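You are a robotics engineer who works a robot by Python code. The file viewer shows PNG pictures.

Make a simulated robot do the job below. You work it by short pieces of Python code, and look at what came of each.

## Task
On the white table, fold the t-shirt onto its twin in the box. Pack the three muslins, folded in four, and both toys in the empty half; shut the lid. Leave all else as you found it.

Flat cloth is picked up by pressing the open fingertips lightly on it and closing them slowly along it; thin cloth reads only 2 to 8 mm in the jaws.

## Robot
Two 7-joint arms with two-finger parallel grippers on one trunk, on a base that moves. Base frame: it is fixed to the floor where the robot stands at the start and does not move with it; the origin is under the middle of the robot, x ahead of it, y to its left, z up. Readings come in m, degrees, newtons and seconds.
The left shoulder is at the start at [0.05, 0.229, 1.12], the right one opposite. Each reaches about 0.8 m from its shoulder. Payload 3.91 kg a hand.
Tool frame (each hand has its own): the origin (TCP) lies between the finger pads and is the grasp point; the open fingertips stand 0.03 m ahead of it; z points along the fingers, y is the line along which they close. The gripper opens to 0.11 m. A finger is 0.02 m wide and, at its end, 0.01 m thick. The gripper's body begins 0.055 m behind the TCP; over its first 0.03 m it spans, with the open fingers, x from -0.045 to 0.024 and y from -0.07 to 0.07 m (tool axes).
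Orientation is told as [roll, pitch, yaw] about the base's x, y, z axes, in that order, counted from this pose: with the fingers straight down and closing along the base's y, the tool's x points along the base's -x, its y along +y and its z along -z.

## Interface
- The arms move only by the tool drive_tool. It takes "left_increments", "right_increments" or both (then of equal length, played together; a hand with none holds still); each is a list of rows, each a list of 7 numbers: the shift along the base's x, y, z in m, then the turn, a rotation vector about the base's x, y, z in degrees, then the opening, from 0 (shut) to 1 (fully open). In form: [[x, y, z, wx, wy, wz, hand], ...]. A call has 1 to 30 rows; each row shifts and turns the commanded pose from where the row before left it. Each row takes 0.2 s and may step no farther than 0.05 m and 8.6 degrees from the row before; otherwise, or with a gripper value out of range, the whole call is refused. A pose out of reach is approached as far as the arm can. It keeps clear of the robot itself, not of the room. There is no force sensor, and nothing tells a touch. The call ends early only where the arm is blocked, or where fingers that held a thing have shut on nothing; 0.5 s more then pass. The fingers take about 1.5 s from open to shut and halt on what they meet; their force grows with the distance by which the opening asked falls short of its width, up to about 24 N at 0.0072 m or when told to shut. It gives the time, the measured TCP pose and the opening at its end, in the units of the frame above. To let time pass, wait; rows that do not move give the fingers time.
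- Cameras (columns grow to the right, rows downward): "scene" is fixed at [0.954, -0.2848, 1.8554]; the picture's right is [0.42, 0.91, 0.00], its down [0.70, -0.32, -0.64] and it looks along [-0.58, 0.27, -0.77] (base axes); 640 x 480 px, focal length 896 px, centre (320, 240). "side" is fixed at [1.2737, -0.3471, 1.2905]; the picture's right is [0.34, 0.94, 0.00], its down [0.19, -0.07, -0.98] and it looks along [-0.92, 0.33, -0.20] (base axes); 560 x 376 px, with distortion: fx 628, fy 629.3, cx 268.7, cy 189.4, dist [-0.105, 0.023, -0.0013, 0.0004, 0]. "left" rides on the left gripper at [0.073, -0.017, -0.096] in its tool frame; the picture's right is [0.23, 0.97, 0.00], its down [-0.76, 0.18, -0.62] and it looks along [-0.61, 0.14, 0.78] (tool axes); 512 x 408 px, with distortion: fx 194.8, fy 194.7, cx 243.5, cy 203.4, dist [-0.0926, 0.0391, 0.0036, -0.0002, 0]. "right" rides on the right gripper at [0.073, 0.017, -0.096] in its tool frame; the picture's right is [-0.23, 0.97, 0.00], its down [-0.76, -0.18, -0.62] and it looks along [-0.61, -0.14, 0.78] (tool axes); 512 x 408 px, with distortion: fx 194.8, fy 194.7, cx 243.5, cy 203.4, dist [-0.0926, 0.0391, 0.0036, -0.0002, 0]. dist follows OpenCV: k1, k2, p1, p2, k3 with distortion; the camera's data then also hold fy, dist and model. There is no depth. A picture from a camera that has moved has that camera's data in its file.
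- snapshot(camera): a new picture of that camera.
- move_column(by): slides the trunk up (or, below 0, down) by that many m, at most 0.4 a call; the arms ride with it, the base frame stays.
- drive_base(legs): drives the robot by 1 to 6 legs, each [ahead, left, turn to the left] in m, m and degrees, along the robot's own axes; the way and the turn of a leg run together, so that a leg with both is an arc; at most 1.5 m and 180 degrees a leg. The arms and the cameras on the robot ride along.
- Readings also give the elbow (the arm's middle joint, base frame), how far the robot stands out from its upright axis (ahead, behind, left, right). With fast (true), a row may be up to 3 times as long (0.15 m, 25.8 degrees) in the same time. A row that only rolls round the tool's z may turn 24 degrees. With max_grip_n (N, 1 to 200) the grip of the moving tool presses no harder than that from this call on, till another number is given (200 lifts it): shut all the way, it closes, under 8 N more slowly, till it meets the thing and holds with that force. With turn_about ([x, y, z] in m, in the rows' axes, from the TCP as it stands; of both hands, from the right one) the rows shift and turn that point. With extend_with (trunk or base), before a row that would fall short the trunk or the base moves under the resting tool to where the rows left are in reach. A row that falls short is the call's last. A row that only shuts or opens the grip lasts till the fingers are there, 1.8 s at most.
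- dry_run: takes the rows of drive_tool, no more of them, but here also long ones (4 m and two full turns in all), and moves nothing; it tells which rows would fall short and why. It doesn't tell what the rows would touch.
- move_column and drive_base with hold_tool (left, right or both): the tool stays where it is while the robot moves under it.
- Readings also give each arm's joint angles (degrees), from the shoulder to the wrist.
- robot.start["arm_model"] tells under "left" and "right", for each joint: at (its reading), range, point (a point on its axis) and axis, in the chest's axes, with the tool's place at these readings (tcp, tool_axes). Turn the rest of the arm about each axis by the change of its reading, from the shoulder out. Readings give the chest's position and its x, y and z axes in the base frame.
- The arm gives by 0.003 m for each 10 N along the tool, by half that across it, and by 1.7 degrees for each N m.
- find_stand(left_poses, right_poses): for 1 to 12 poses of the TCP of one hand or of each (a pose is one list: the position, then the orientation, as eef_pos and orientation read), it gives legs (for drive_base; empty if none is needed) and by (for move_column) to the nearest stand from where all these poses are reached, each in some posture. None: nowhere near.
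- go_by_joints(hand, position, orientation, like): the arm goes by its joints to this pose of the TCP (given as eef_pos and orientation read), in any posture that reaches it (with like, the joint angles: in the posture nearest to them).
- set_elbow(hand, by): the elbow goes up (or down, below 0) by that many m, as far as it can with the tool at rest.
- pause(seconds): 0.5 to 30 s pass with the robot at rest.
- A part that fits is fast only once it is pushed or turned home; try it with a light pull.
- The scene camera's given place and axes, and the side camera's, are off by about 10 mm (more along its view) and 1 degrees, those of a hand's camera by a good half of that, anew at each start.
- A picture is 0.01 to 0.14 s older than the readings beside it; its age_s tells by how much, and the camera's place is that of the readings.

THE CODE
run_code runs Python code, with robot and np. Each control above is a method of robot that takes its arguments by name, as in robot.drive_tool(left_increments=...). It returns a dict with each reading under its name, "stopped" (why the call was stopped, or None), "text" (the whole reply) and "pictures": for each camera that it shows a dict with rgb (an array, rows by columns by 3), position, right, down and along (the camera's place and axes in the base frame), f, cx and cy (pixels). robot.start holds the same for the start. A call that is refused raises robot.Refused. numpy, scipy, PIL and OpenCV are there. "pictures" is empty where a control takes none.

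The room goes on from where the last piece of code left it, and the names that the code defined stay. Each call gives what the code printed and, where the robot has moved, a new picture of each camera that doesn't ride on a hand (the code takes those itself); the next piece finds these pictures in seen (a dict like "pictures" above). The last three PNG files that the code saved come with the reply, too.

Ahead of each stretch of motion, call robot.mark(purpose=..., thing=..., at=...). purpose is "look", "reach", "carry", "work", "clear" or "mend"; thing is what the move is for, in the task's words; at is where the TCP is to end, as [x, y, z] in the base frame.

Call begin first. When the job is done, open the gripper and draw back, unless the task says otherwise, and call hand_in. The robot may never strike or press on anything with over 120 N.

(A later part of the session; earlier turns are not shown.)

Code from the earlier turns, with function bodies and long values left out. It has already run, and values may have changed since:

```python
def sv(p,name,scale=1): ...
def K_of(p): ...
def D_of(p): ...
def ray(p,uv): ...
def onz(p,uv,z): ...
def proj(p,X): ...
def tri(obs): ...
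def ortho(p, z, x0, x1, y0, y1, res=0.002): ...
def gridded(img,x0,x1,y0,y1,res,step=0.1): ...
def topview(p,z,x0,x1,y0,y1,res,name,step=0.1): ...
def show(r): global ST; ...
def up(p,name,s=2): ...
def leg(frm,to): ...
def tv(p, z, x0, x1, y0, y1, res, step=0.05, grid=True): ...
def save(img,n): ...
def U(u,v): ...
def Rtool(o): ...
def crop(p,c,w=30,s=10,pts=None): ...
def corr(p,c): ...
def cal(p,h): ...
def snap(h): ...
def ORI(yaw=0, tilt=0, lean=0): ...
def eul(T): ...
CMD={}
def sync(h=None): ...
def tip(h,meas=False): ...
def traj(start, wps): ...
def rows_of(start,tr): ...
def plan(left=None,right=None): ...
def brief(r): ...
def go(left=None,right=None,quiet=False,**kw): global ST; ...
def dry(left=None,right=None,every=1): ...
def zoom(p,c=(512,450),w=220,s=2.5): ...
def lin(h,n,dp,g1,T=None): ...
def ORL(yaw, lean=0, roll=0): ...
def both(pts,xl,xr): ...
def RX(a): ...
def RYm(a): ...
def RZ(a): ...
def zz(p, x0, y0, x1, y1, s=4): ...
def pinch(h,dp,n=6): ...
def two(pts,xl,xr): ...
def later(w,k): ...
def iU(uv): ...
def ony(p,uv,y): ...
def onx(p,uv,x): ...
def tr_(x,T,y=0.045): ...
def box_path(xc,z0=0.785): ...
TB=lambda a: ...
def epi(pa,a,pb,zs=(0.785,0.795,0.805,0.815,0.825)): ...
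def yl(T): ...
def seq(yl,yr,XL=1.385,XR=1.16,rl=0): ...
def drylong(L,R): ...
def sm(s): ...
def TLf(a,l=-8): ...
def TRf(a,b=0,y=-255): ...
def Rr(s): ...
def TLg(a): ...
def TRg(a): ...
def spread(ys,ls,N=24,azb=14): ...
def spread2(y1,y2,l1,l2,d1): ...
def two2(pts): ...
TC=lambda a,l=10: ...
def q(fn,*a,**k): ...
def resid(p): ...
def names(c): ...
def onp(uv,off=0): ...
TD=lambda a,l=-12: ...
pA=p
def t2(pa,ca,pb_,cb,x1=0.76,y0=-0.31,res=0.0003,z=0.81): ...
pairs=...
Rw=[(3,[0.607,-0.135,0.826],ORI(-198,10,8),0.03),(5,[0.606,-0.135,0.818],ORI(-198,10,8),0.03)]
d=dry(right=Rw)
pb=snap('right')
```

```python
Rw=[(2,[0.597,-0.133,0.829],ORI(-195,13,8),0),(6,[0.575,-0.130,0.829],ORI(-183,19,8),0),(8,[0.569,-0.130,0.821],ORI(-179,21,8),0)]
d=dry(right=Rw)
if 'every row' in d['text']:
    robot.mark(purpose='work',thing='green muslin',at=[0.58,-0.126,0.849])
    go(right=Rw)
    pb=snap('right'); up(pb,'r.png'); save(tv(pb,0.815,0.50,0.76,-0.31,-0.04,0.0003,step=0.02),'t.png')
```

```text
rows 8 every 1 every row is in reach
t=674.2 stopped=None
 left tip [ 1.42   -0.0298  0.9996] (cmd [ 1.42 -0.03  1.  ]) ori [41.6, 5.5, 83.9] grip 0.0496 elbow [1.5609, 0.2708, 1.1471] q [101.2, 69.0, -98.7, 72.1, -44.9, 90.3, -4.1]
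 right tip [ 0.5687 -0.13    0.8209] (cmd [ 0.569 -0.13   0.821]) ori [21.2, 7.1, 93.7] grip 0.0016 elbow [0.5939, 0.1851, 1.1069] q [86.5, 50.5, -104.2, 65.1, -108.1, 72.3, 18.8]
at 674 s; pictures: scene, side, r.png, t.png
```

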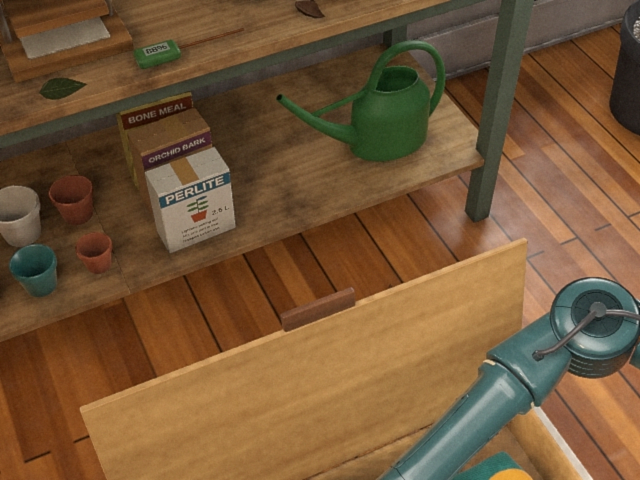

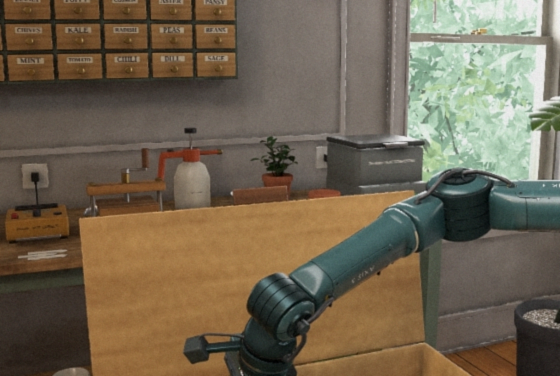

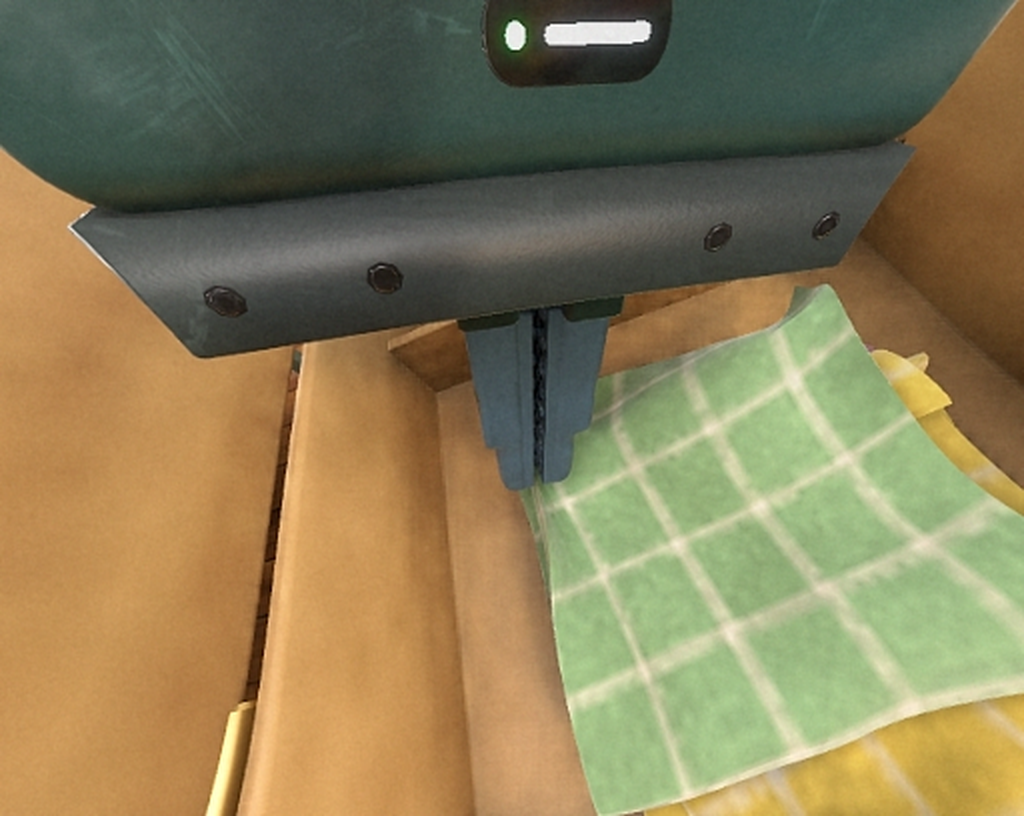

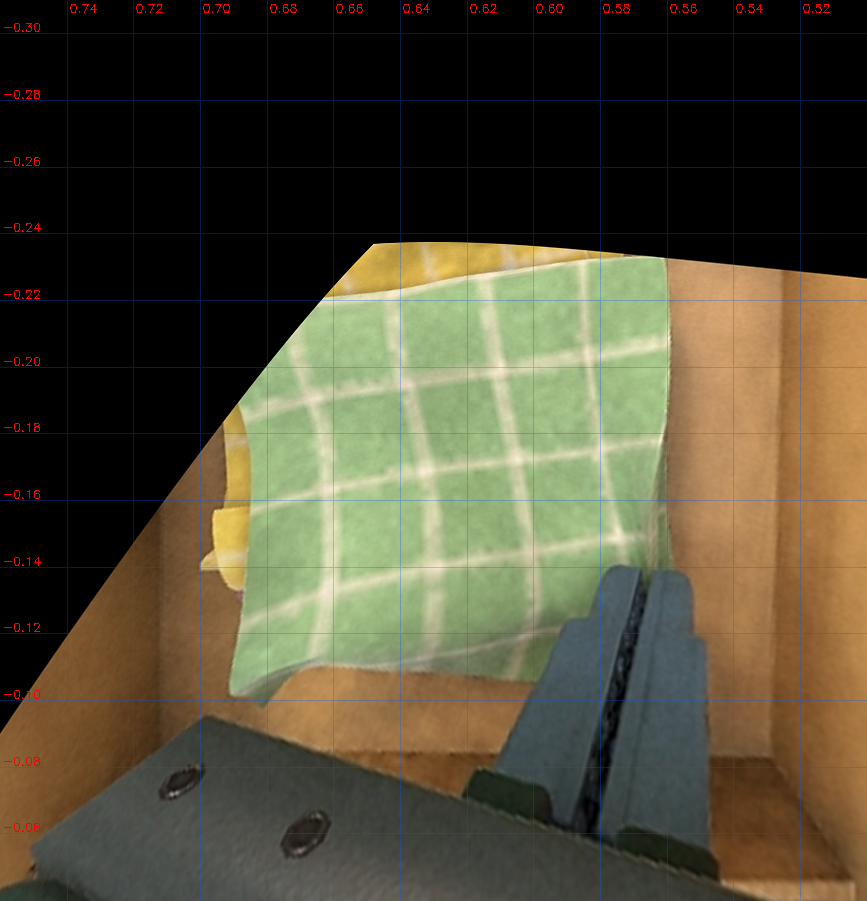

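```python
Rw=[(1,[0.568,-0.131,0.820],ORI(-183,22,8),0),(4,[0.562,-0.131,0.822],ORI(-183,24,8),0.018),(6,[0.555,-0.131,0.832],ORI(-183,26,8),0.024),(8,[0.558,-0.131,0.858],ORI(-183,24,8),0.03),(13,[0.65,-0.135,0.94],ORI(-183,8,8),0.05)]
d=dry(right=Rw)
if 'every row' in d['text']:
    robot.mark(purpose='clear',thing='green muslin',at=[0.654,-0.131,0.969])
    go(right=Rw)
    pb=snap('right'); up(pb,'r.png'); save(tv(pb,0.81,0.50,0.90,-0.31,-0.04,0.0004,step=0.02),'t.png')
```

```text
rows 13 every 1 every row is in reach
t=677.4 stopped=None
 left tip [ 1.4199 -0.0297  0.9996] (cmd [ 1.42 -0.03  1.  ]) ori [41.6, 5.5, 83.9] grip 0.0496 elbow [1.5609, 0.2708, 1.1471] q [101.2, 69.0, -98.7, 72.1, -44.9, 90.3, -4.1]
 right tip [ 0.6493 -0.1341  0.9398] (cmd [ 0.65  -0.135  0.94 ]) ori [7.7, 8.3, 88.2] grip 0.0500 elbow [0.595, 0.185, 1.147] q [96.4, 50.4, -94.8, 70.6, -96.4, 86.7, 22.7]
at 677 s; pictures: scene, side, r.png, t.png
```

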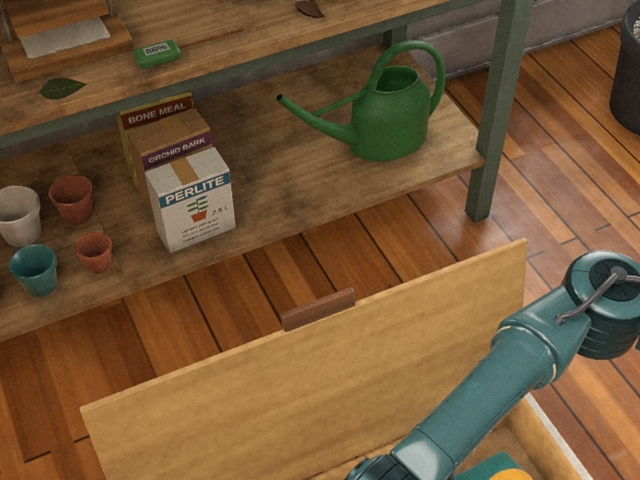

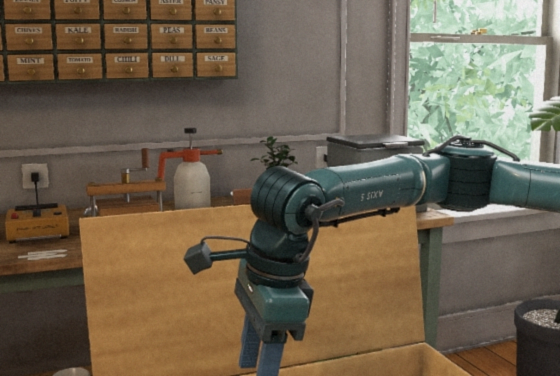

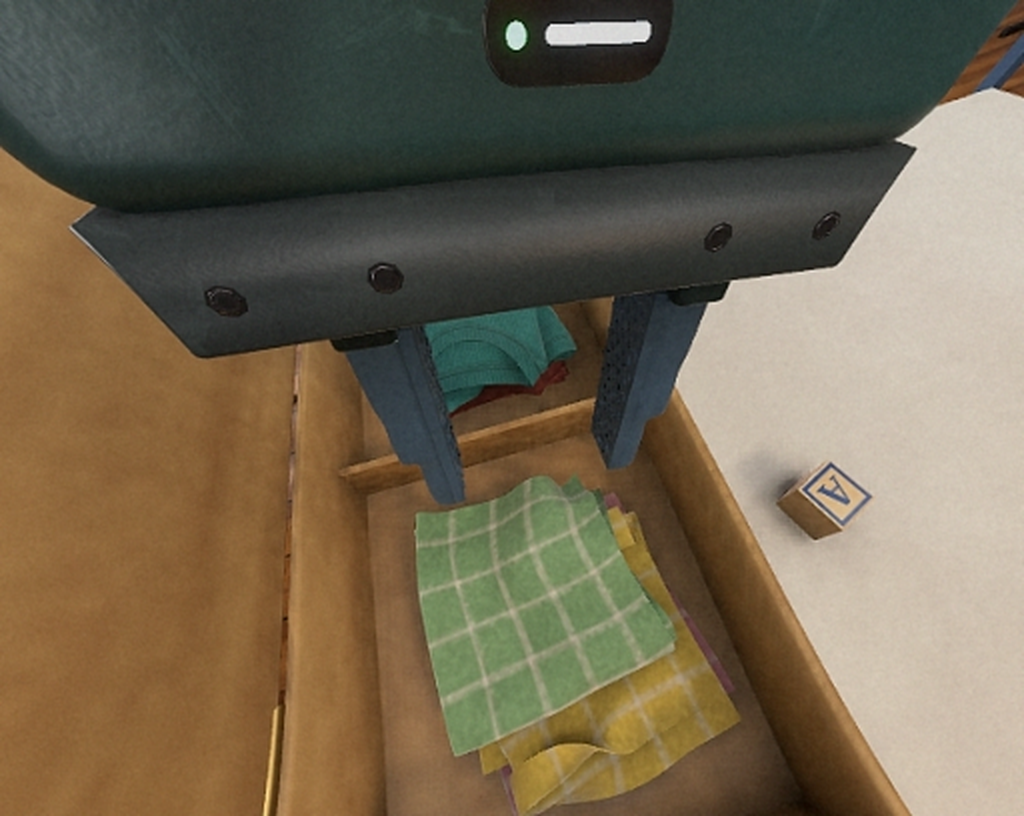

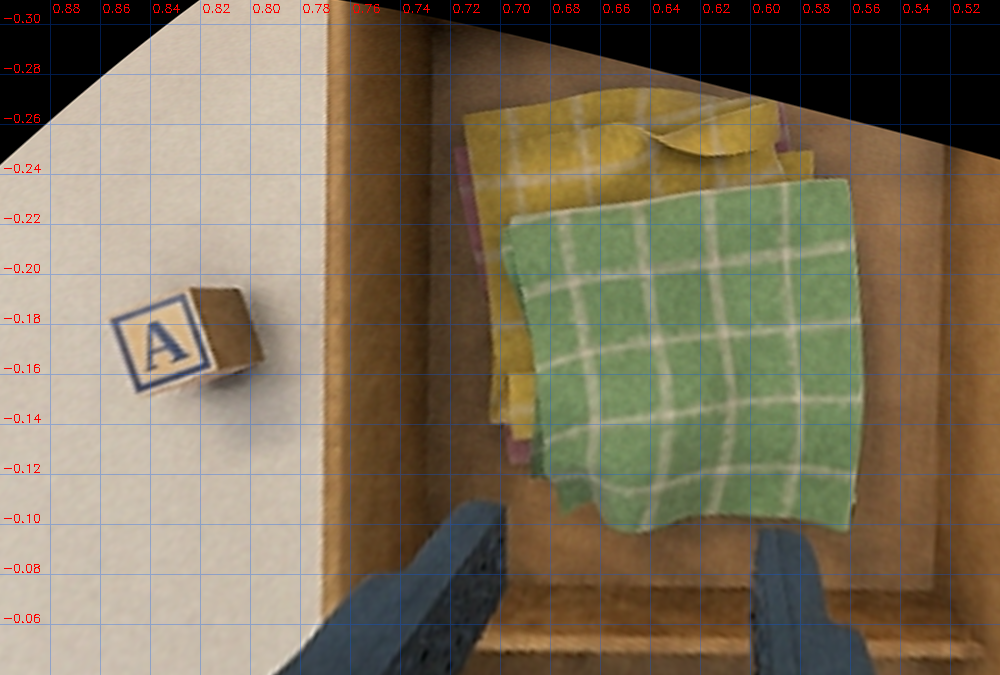

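```python
pC=pb
save(zz(pb,400,440,700,640,3.3),'a.png'); save(zz(pb,760,440,890,560,7),'b.png'); save(tv(pb,0.785,0.49,0.77,-0.31,-0.04,0.0003,step=0.02),'t.png')
```

```text
at 677 s; pictures: a.png, b.png, t.png
```

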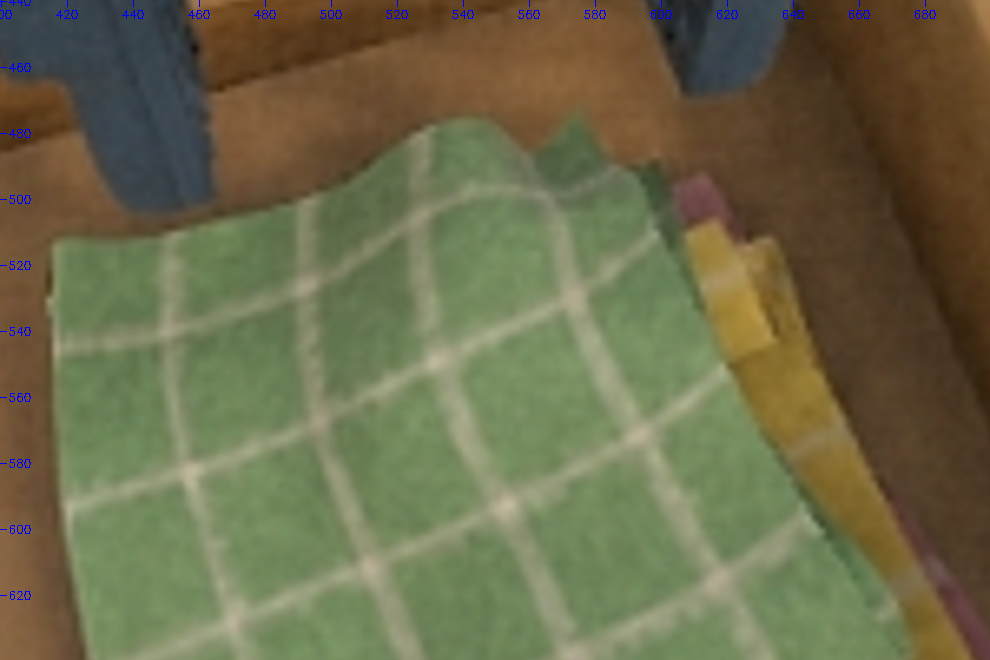

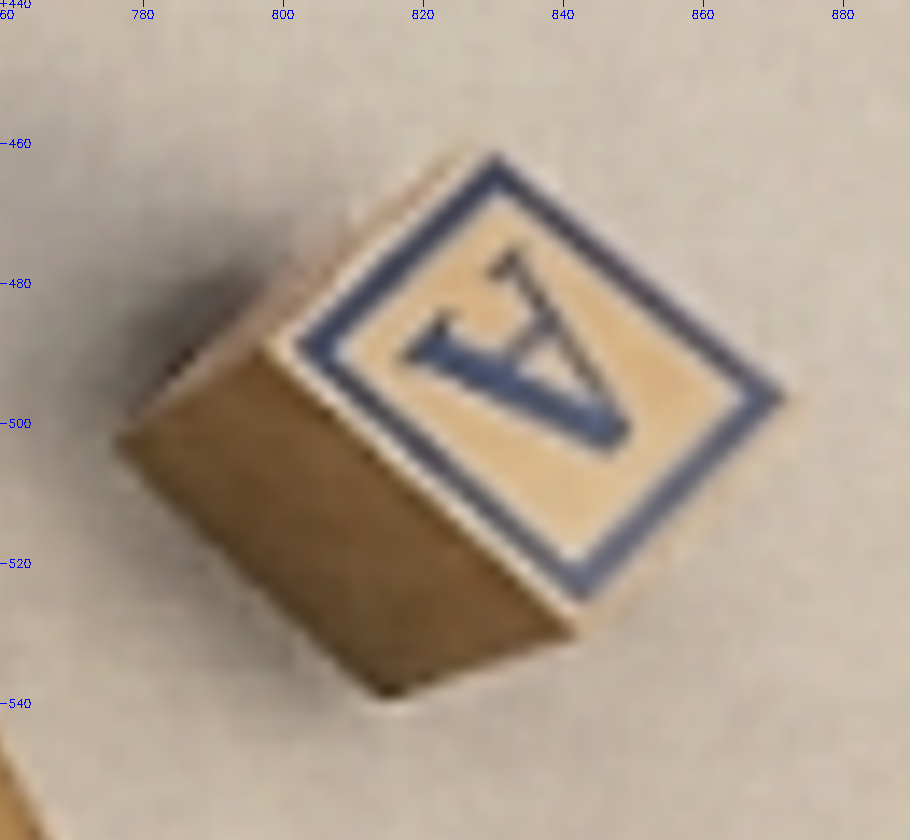

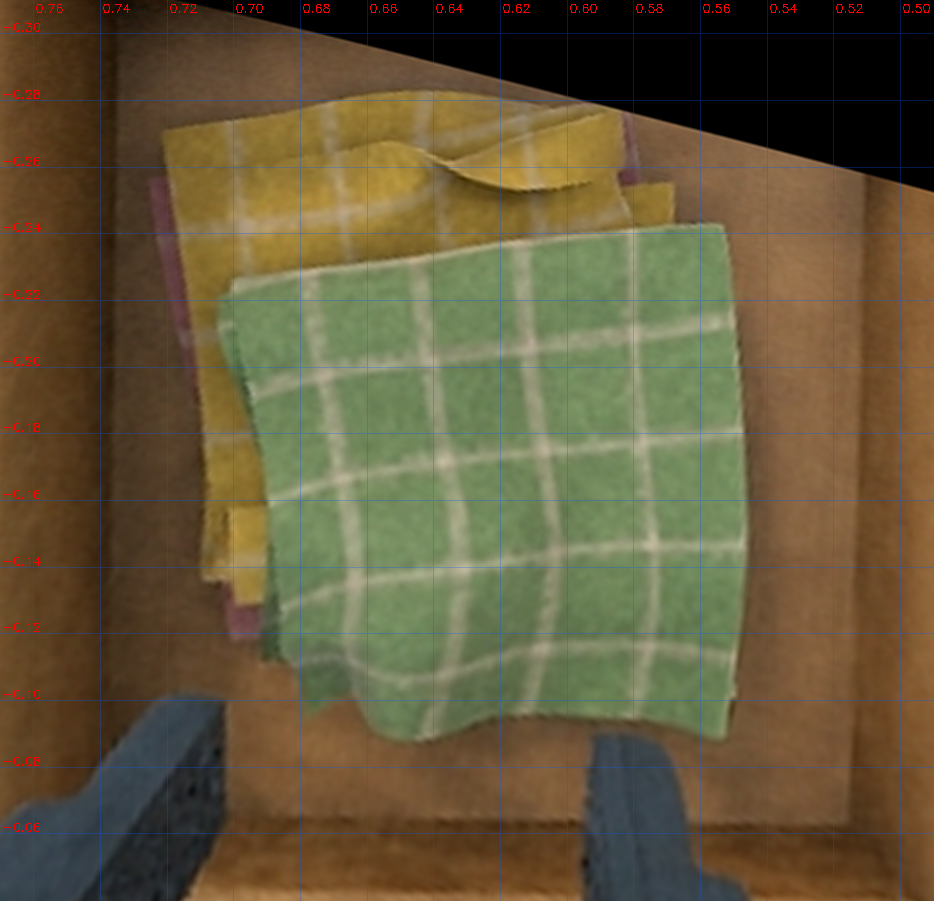

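```python
bot=[onz(pC,U(*uv),0.777) for uv in [(776,503),(815,540)]]
print(np.round(bot,4),np.linalg.norm(bot[0]-bot[1]))
for z in (0.805,0.81,0.815):
    top=np.array([onz(pC,U(*uv),z) for uv in [(829,460),(874,497),(843,531),(796,488)]]); print(z,top.round(4).tolist(),top.mean(0).round(4),np.linalg.norm(top-np.roll(top,1,0),axis=1).round(4),[round(np.degrees(np.arctan2(*(top[i]-top[i-1])[1::-1])),1) for i in range(4)])
print(tri([(pC,U(835,494)),(pA,U(528,381))]))
Lp=[(tip('left'),CMD['left'][1])]
for name,seq in {'block':[([0.83,-0.17,0.90],ORI(-160,0,8)),([0.83,-0.17,0.785],ORI(-160,0,0)),([0.83,-0.17,0.90],ORI(-160,0,0)),([0.70,-0.085,0.90],ORI(-180,0,0)),([0.70,-0.085,0.795],ORI(-180,0,0))],
 'rattle-222':[([0.83,0.15,0.92],ORI(-222,0,0)),([0.83,0.153,0.785],ORI(-222,0,0)),([0.83,0.153,0.92],ORI(-222,0,0)),([0.56,-0.19,0.90],ORI(-180,20,10)),([0.532,-0.19,0.795],ORI(-180,28,10))],
 'rattle-42':[([0.8,0.0,0.93],ORI(-110,0,0)),([0.83,0.15,0.92],ORI(-42,0,0)),([0.83,0.153,0.785],ORI(-42,0,0)),([0.83,0.153,0.92],ORI(-42,0,0)),([0.56,-0.19,0.90],ORI(0,20,10)),([0.532,-0.19,0.795],ORI(0,28,10))]}.items():
    print(name,q(drylong,Lp*len(seq),seq))
```

```text
[[ 0.8134 -0.1629  0.777 ]
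 [ 0.8251 -0.1952  0.777 ]] 0.03439470957731501
0.805 [[0.8491, -0.1505, 0.805], [0.861, -0.1828, 0.805], [0.8282, -0.1954, 0.805], [0.8159, -0.1606, 0.805]] [ 0.8386 -0.1723  0.805 ] [0.0347 0.0344 0.0352 0.0368] [np.float64(16.9), np.float64(-69.7), np.float64(-159.0), np.float64(109.4)]
0.81 [[0.8453, -0.1512, 0.81], [0.857, -0.1829, 0.81], [0.8248, -0.1953, 0.81], [0.8128, -0.1612, 0.81]] [ 0.835  -0.1726  0.81  ] [0.034  0.0337 0.0345 0.0361] [np.float64(16.9), np.float64(-69.7), np.float64(-159.0), np.float64(109.4)]
0.815 [[0.8415, -0.152, 0.815], [0.853, -0.183, 0.815], [0.8213, -0.1951, 0.815], [0.8096, -0.1617, 0.815]] [ 0.8313 -0.1729  0.815 ] [0.0334 0.0331 0.0339 0.0355] [np.float64(16.9), np.float64(-69.7), np.float64(-159.0), np.float64(109.4)]
(array([ 0.83782826, -0.17292472,  0.80437106]), [0.5, 0.4])
block every row is in reach
rattle-222 every row is in reach
rattle-42 right hand would fall short: row 5 (row 5: joint 7 at its end (1 is at the shoulder); short by 0.004 m and 1.0 degrees; another posture of the arm reaches the last pose; with extend_with the robot looks for a place from which the rows are in reach)
at 677 s; pictures: scene, side
```

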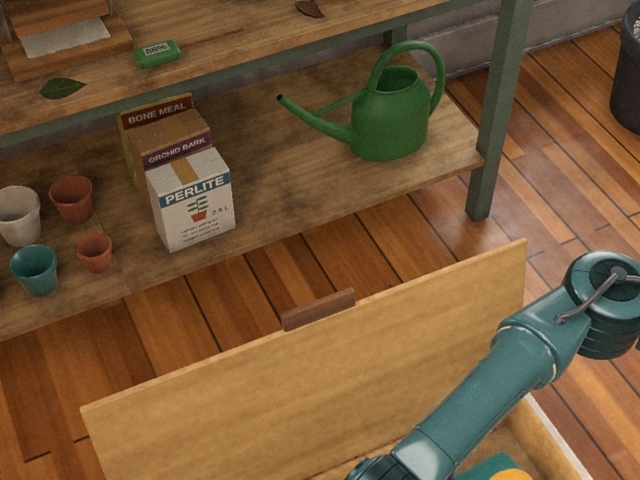

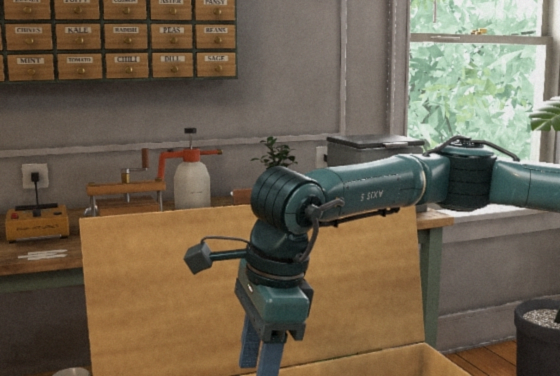

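```python
Rw=[(5,[0.79,-0.163,0.915],ORI(-168,2,3),0.06),(9,[0.835,-0.1725,0.84],ORI(-160.5,0,0),0.062)]
d=dry(right=Rw)
if 'every row' in d['text']:
    robot.mark(purpose='reach',thing='toy block',at=[0.835,-0.1725,0.82])
    go(right=Rw)
    pb=snap('right'); up(pb,'r.png'); save(tv(pb,0.812,0.76,0.91,-0.24,-0.10,0.0002,step=0.01),'t.png')
```

```text
rows 9 every 1 every row is in reach
t=679.7 stopped=None
 left tip [ 1.4199 -0.0297  0.9997] (cmd [ 1.42 -0.03  1.  ]) ori [41.6, 5.5, 83.9] grip 0.0496 elbow [1.5609, 0.2709, 1.145] q [101.4, 69.0, -98.6, 72.0, -44.9, 90.5, -4.0]
 right tip [ 0.835  -0.1719  0.8394] (cmd [ 0.835  -0.1725  0.84  ]) ori [0.1, -0.1, 109.4] grip 0.0624 elbow [0.722, 0.1039, 1.0979] q [85.6, 22.4, -94.8, 48.4, -88.8, 82.6, 6.8]
at 680 s; pictures: scene, side, r.png, t.png
```

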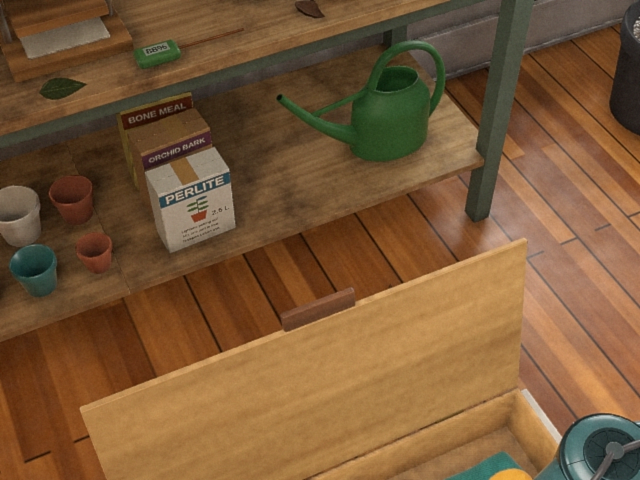

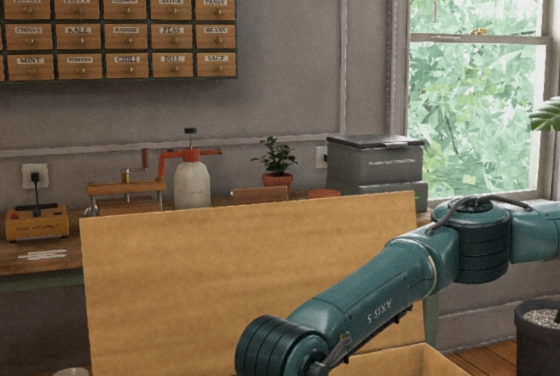

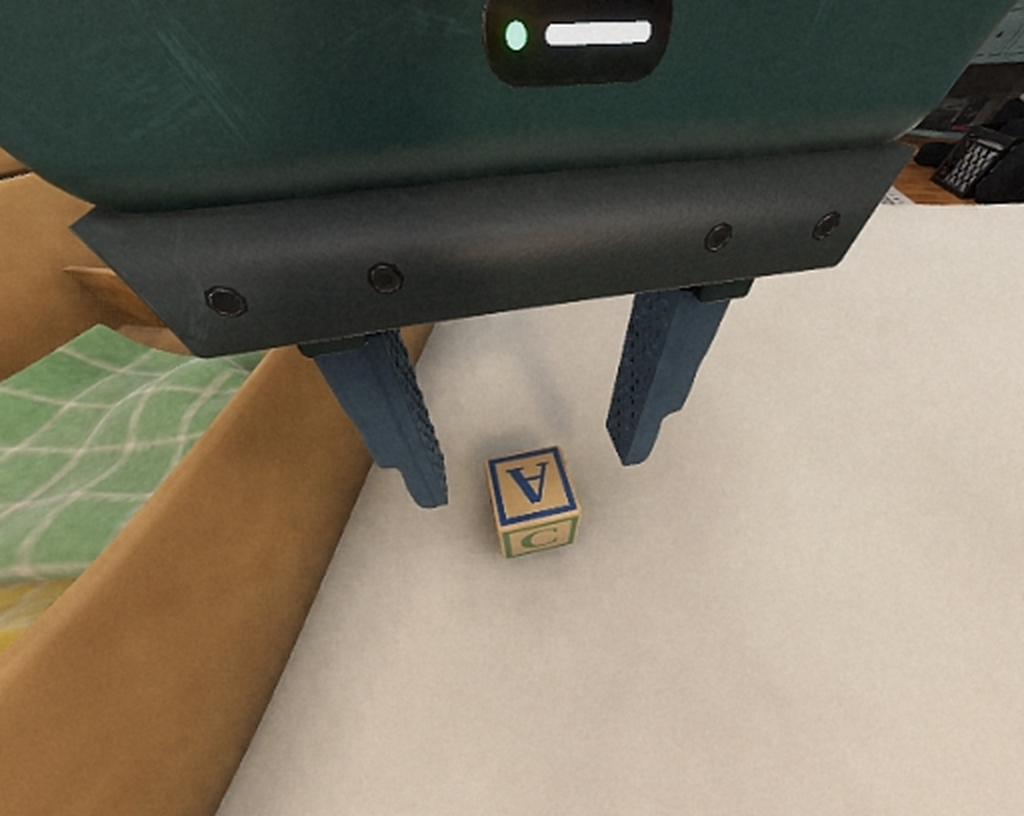

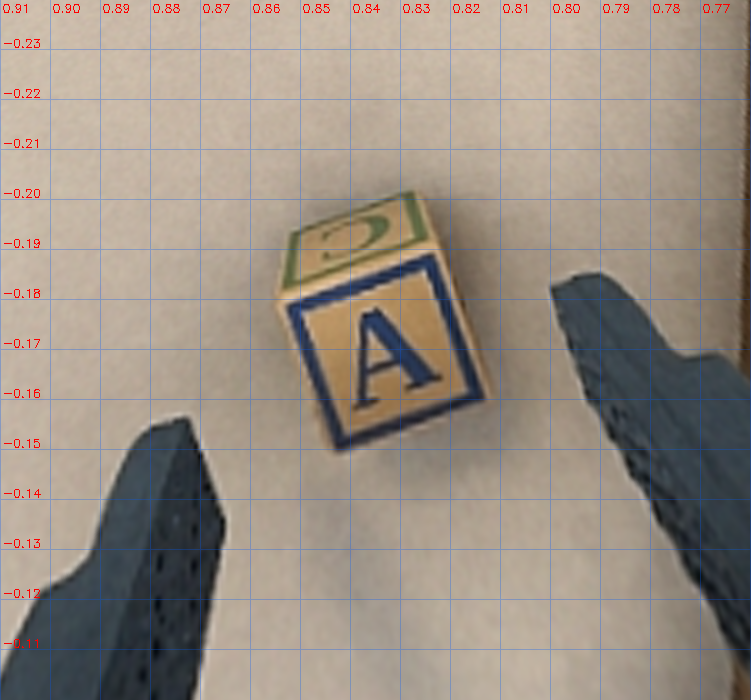

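```python
go(right=[(4,[0.834,-0.1705,0.791],ORI(-160.5,0,0),0.052)],quiet=True)
r=go(right=[(1,[0.834,-0.1705,0.791],None,0.0)],max_grip_n=12)
if 0.028<r['right_grip_width']<0.04:
    Rw=[(3,[0.832,-0.168,0.85],ORI(-162,0,0),0),(6,[0.80,-0.145,0.905],ORI(-168,0,0),0),(10,[0.715,-0.098,0.905],ORI(-178,0,0),0),(13,[0.687,-0.086,0.85],ORI(-181,0,0),0)]
    d=dry(right=Rw)
    if 'every row' in d['text']:
        robot.mark(purpose='carry',thing='toy block',at=[0.687,-0.085,0.829])
        go(right=Rw)
pb=snap('right'); up(pb,'r.png'); save(tv(pb,0.785,0.60,0.78,-0.18,-0.02,0.0002,step=0.01),'t.png')
```

```text
t=682.3 stopped=None
 left tip [ 1.4199 -0.0297  0.9997] (cmd [ 1.42 -0.03  1.  ]) ori [41.6, 5.5, 83.9] grip 0.0496 elbow [1.5609, 0.2709, 1.145] q [101.4, 69.0, -98.6, 72.0, -44.9, 90.5, -4.0]
 right tip [ 0.8336 -0.1699  0.7904] (cmd [ 0.834  -0.1705  0.791 ]) ori [0.1, -0.2, 109.5] grip 0.0344 elbow [0.73, 0.1039, 1.074] q [80.9, 20.9, -95.6, 45.1, -89.9, 78.0, 5.3]
rows 13 every 1 every row is in reach
t=685.3 stopped=None
 left tip [ 1.4198 -0.0297  0.9997] (cmd [ 1.42 -0.03  1.  ]) ori [41.6, 5.5, 83.9] grip 0.0496 elbow [1.5611, 0.27, 1.143] q [101.8, 68.9, -98.5, 71.9, -44.9, 90.9, -3.7]
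 right tip [ 0.6866 -0.0853  0.8491] (cmd [ 0.687 -0.086  0.85 ]) ori [0.0, 0.0, 88.9] grip 0.0344 elbow [0.5852, 0.194, 1.112] q [88.9, 53.0, -97.6, 76.7, -88.7, 81.7, 24.9]
at 685 s; pictures: scene, side, r.png, t.png
```

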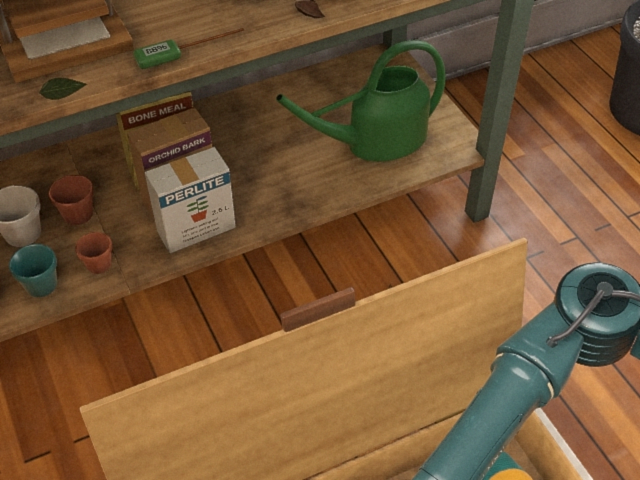

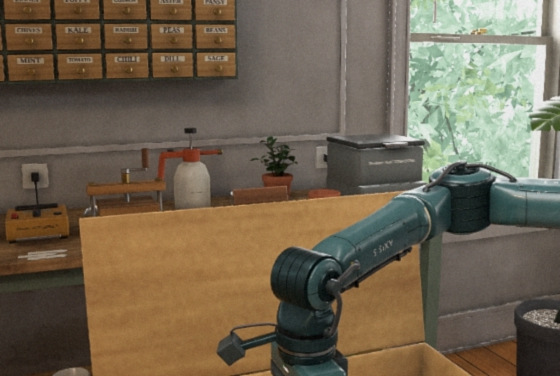

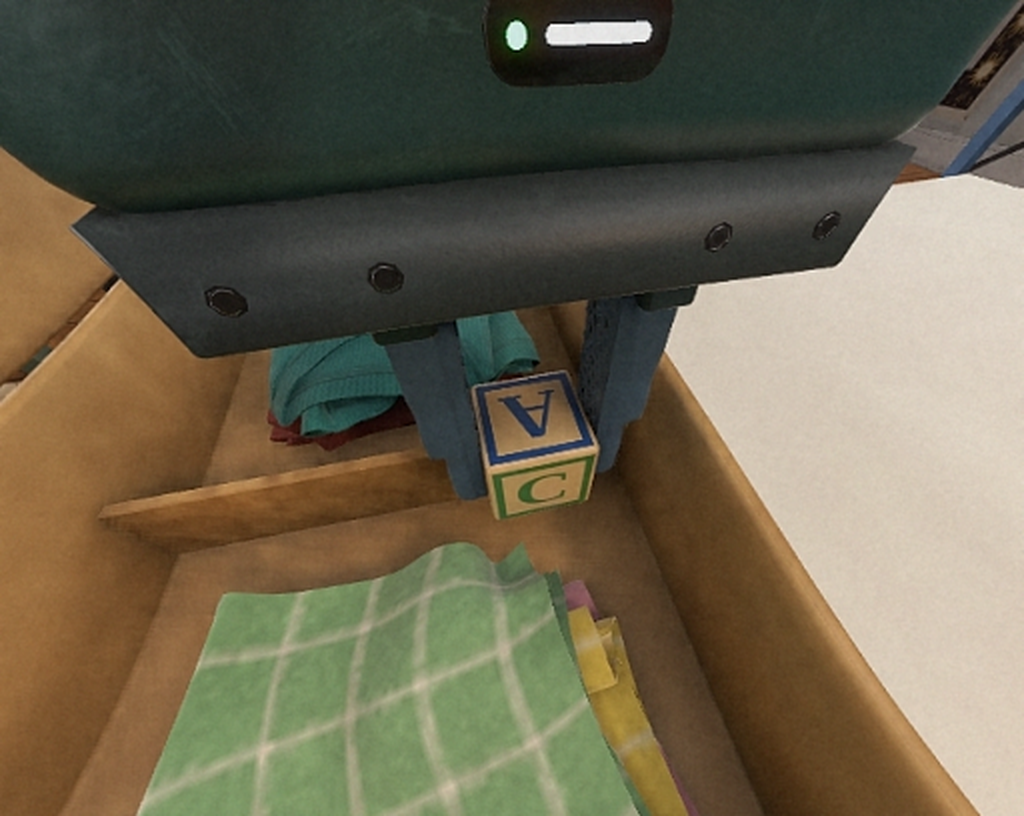

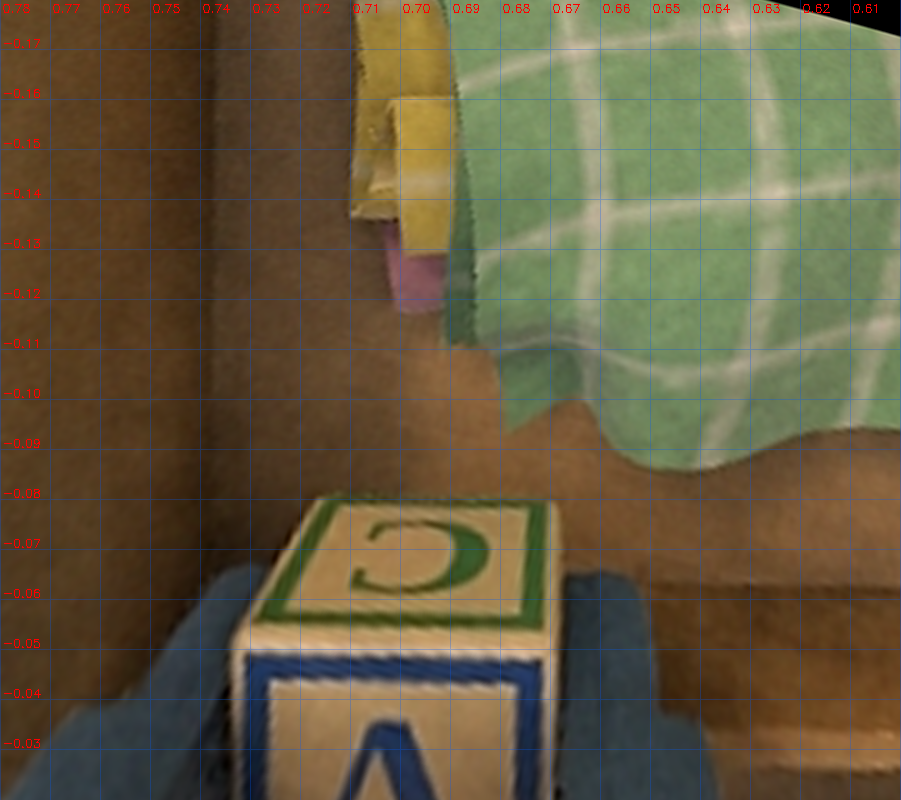

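```python
print([onz(pb,U(*uv),0.836).round(4) for uv in [(498,519),(587,500)]],[onz(pb,U(*uv),0.871).round(4) for uv in [(472,386),(568,370),(599,447),(487,469)]])
print('divider top',[onz(pb,U(*uv),0.82).round(4) for uv in [(420,458),(300,478),(150,508)]],'base',[onz(pb,U(*uv),0.785).round(4) for uv in [(440,503),(300,532),(200,551)]])
print(tri([(pb,U(524,544)),(pC,U(574,474))]))
```

```text
[array([ 0.6692, -0.101 ,  0.836 ]), array([ 0.7029, -0.102 ,  0.836 ])] [array([ 0.6696, -0.0669,  0.871 ]), array([ 0.7036, -0.0678,  0.871 ]), array([ 0.703, -0.101,  0.871]), array([ 0.6688, -0.1   ,  0.871 ])]
divider top [array([ 0.641 , -0.0573,  0.82  ]), array([ 0.5877, -0.055 ,  0.82  ]), array([ 0.5256, -0.0551,  0.82  ])] base [array([ 0.6426, -0.0636,  0.785 ]), array([ 0.5721, -0.0631,  0.785 ]), array([ 0.5244, -0.0619,  0.785 ])]
(array([ 0.68138964, -0.08400207,  0.75111776]), [0.5, 0.3])
at 685 s; pictures: none, as the robot has not moved
```

```python
go(right=[(3,[0.690,-0.0875,0.812],ORI(-181,0,0),0),(5,[0.690,-0.0875,0.7995],ORI(-181,0,0),0)])
pb=snap('right'); save(zz(pb,360,340,740,640,2.6),'a.png')
```

```text
t=686.7 stopped=None
 left tip [ 1.4199 -0.0297  0.9997] (cmd [ 1.42 -0.03  1.  ]) ori [41.6, 5.5, 83.9] grip 0.0496 elbow [1.5611, 0.27, 1.143] q [101.8, 68.9, -98.5, 71.9, -44.9, 90.9, -3.7]
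 right tip [ 0.6897 -0.0869  0.7993] (cmd [ 0.69   -0.0875  0.7995]) ori [0.1, 0.0, 88.9] grip 0.0344 elbow [0.593, 0.188, 1.092] q [83.5, 51.0, -98.5, 74.0, -90.3, 76.0, 24.6]
at 687 s; pictures: scene, side, a.png
```

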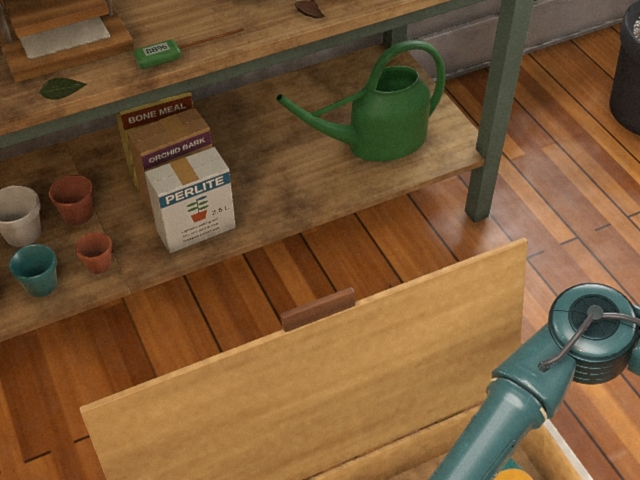

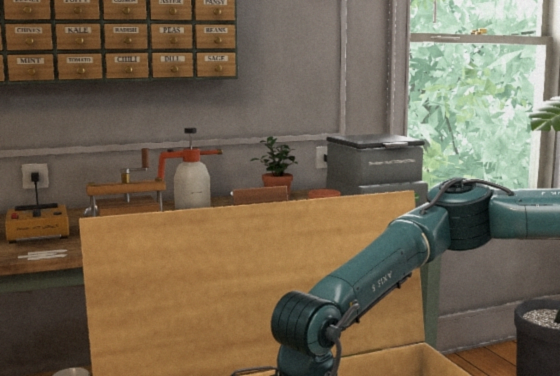

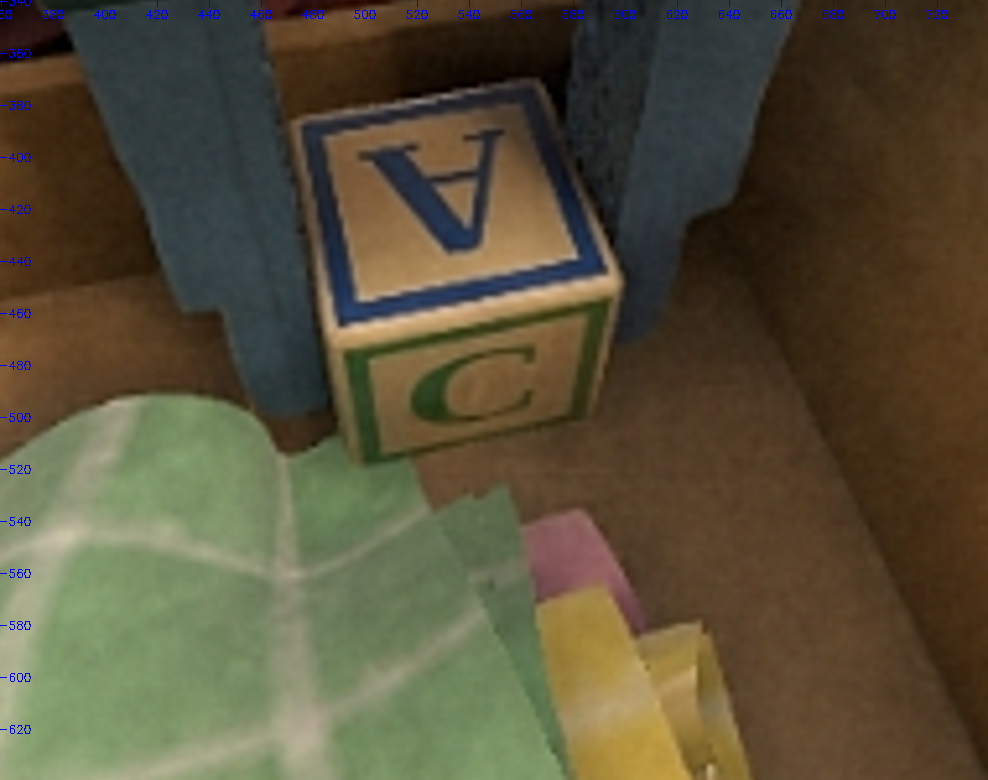

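```python
robot.mark(purpose='clear',thing='toy block',at=[0.690,-0.0875,0.905])
go(right=[(1,[0.690,-0.0875,0.7995],None,0.043)],quiet=True)
go(right=[(2,[0.689,-0.0875,0.822],None,0.043),(4,[0.688,-0.085,0.875],None,0.044)],quiet=True)
pD=snap('right'); up(pD,'a.png')
Rw=[(3,[0.715,-0.03,0.92],ORI(-190,0,0),0.05),(8,[0.80,0.11,0.915],ORI(-215,0,0),0.055),(11,[0.83,0.152,0.86],ORI(-222,0,0),0.055)]
d=dry(right=Rw)
if 'every row' in d['text']:
    robot.mark(purpose='reach',thing='toy rattle',at=[0.83,0.153,0.818])
    go(right=Rw)
    pb=snap('right'); up(pb,'r.png'); save(tv(pb,0.794,0.74,0.92,0.07,0.24,0.0002,step=0.01),'t.png')
```

```text
rows 11 every 1 every row is in reach
t=691.1 stopped=None
 left tip [ 1.4198 -0.0298  0.9997] (cmd [ 1.42 -0.03  1.  ]) ori [41.6, 5.5, 83.9] grip 0.0496 elbow [1.561, 0.2701, 1.1428] q [101.7, 68.9, -98.5, 71.9, -44.9, 90.8, -3.7]
 right tip [0.8304 0.153  0.8592] (cmd [0.83  0.152 0.86 ]) ori [-0.1, 0.1, 48.1] grip 0.0548 elbow [0.5479, 0.249, 1.1179] q [90.6, 65.2, -100.9, 139.9, -97.9, 83.1, 117.1]
at 691 s; pictures: scene, side, a.png, r.png, t.png
```

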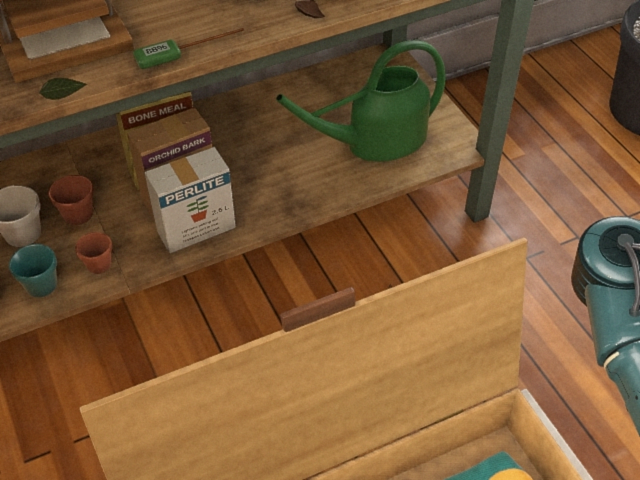

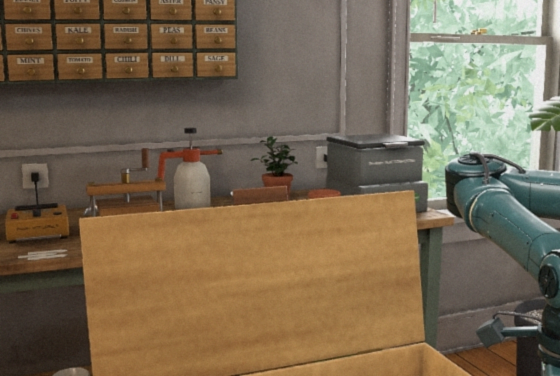

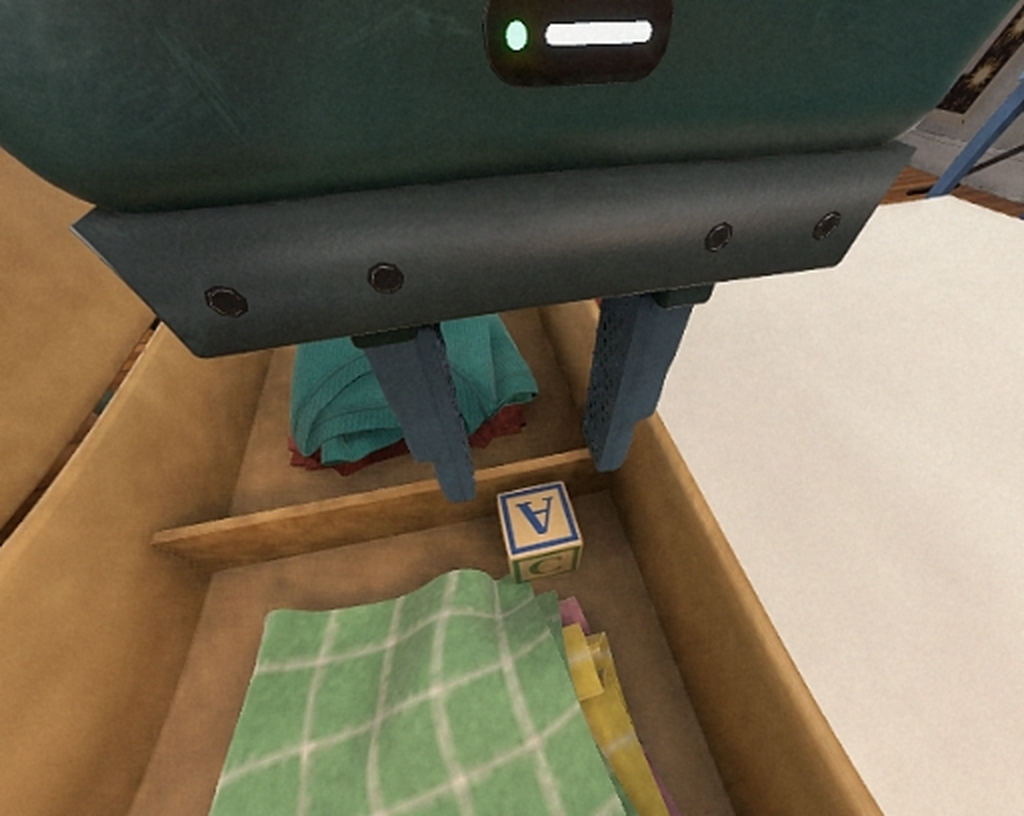

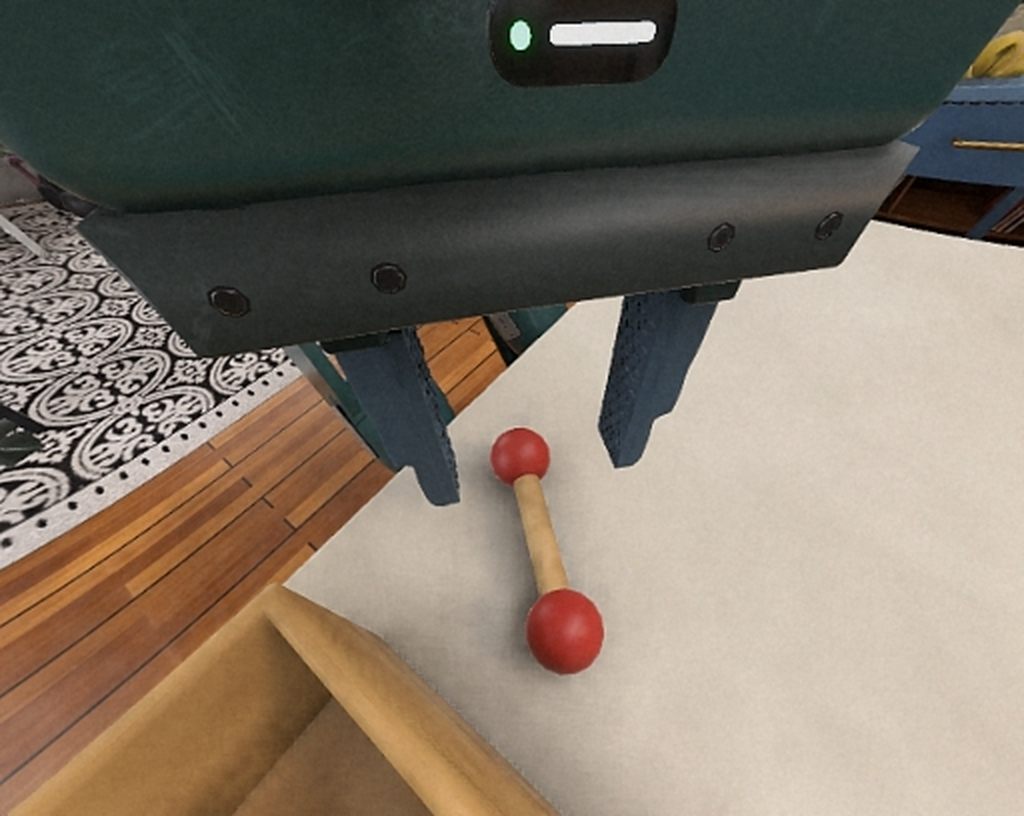

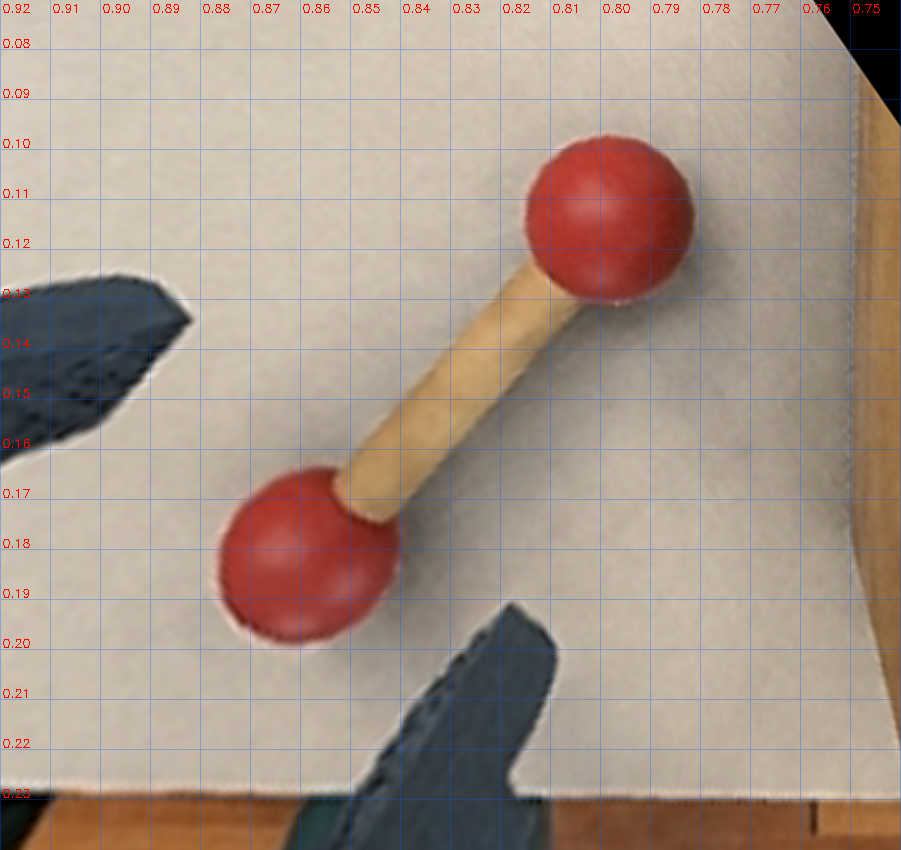

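```python
G=ORL(-222,-6)
go(right=[(3,[0.8285,0.148,0.812],G,0.04),(5,[0.8278,0.1473,0.7905],G,0.034)],quiet=True)
pb=snap('right'); save(zz(pb,360,340,740,700,2.4),'a.png')
r=go(right=[(1,[0.8278,0.1473,0.7905],None,0.0)],max_grip_n=12)
pb=snap('right'); save(zz(pb,360,340,740,700,2.4),'b.png')
TR=lambda t: RYm(t)@ORL(-181,-6)
print(np.allclose(RYm(20)@ORI(-181),ORI(-181,20)))
Rw=[(3,[0.828,0.146,0.85],G,0),(6,[0.80,0.10,0.915],ORL(-215,-6),0),(14,[0.61,-0.12,0.915],TR(14),0),(18,[0.556,-0.16,0.85],TR(24),0)]
d=dry(right=Rw+[(22,[0.537,-0.16,0.80],TR(24),0)])
```

```text
t=693.9 stopped=None
 left tip [ 1.4199 -0.0297  0.9996] (cmd [ 1.42 -0.03  1.  ]) ori [41.6, 5.5, 83.9] grip 0.0496 elbow [1.5609, 0.2709, 1.1443] q [101.6, 68.9, -98.6, 72.0, -44.9, 90.7, -3.9]
 right tip [0.827  0.1481 0.79  ] (cmd [0.8278 0.1473 0.7905]) ori [-0.1, 6.0, 48.0] grip 0.0128 elbow [0.5599, 0.2312, 1.0901] q [81.7, 60.7, -109.2, 137.5, -118.0, 78.8, 123.7]
True
rows 22 every 1 every row is in reach
at 694 s; pictures: scene, side, a.png, b.png
```

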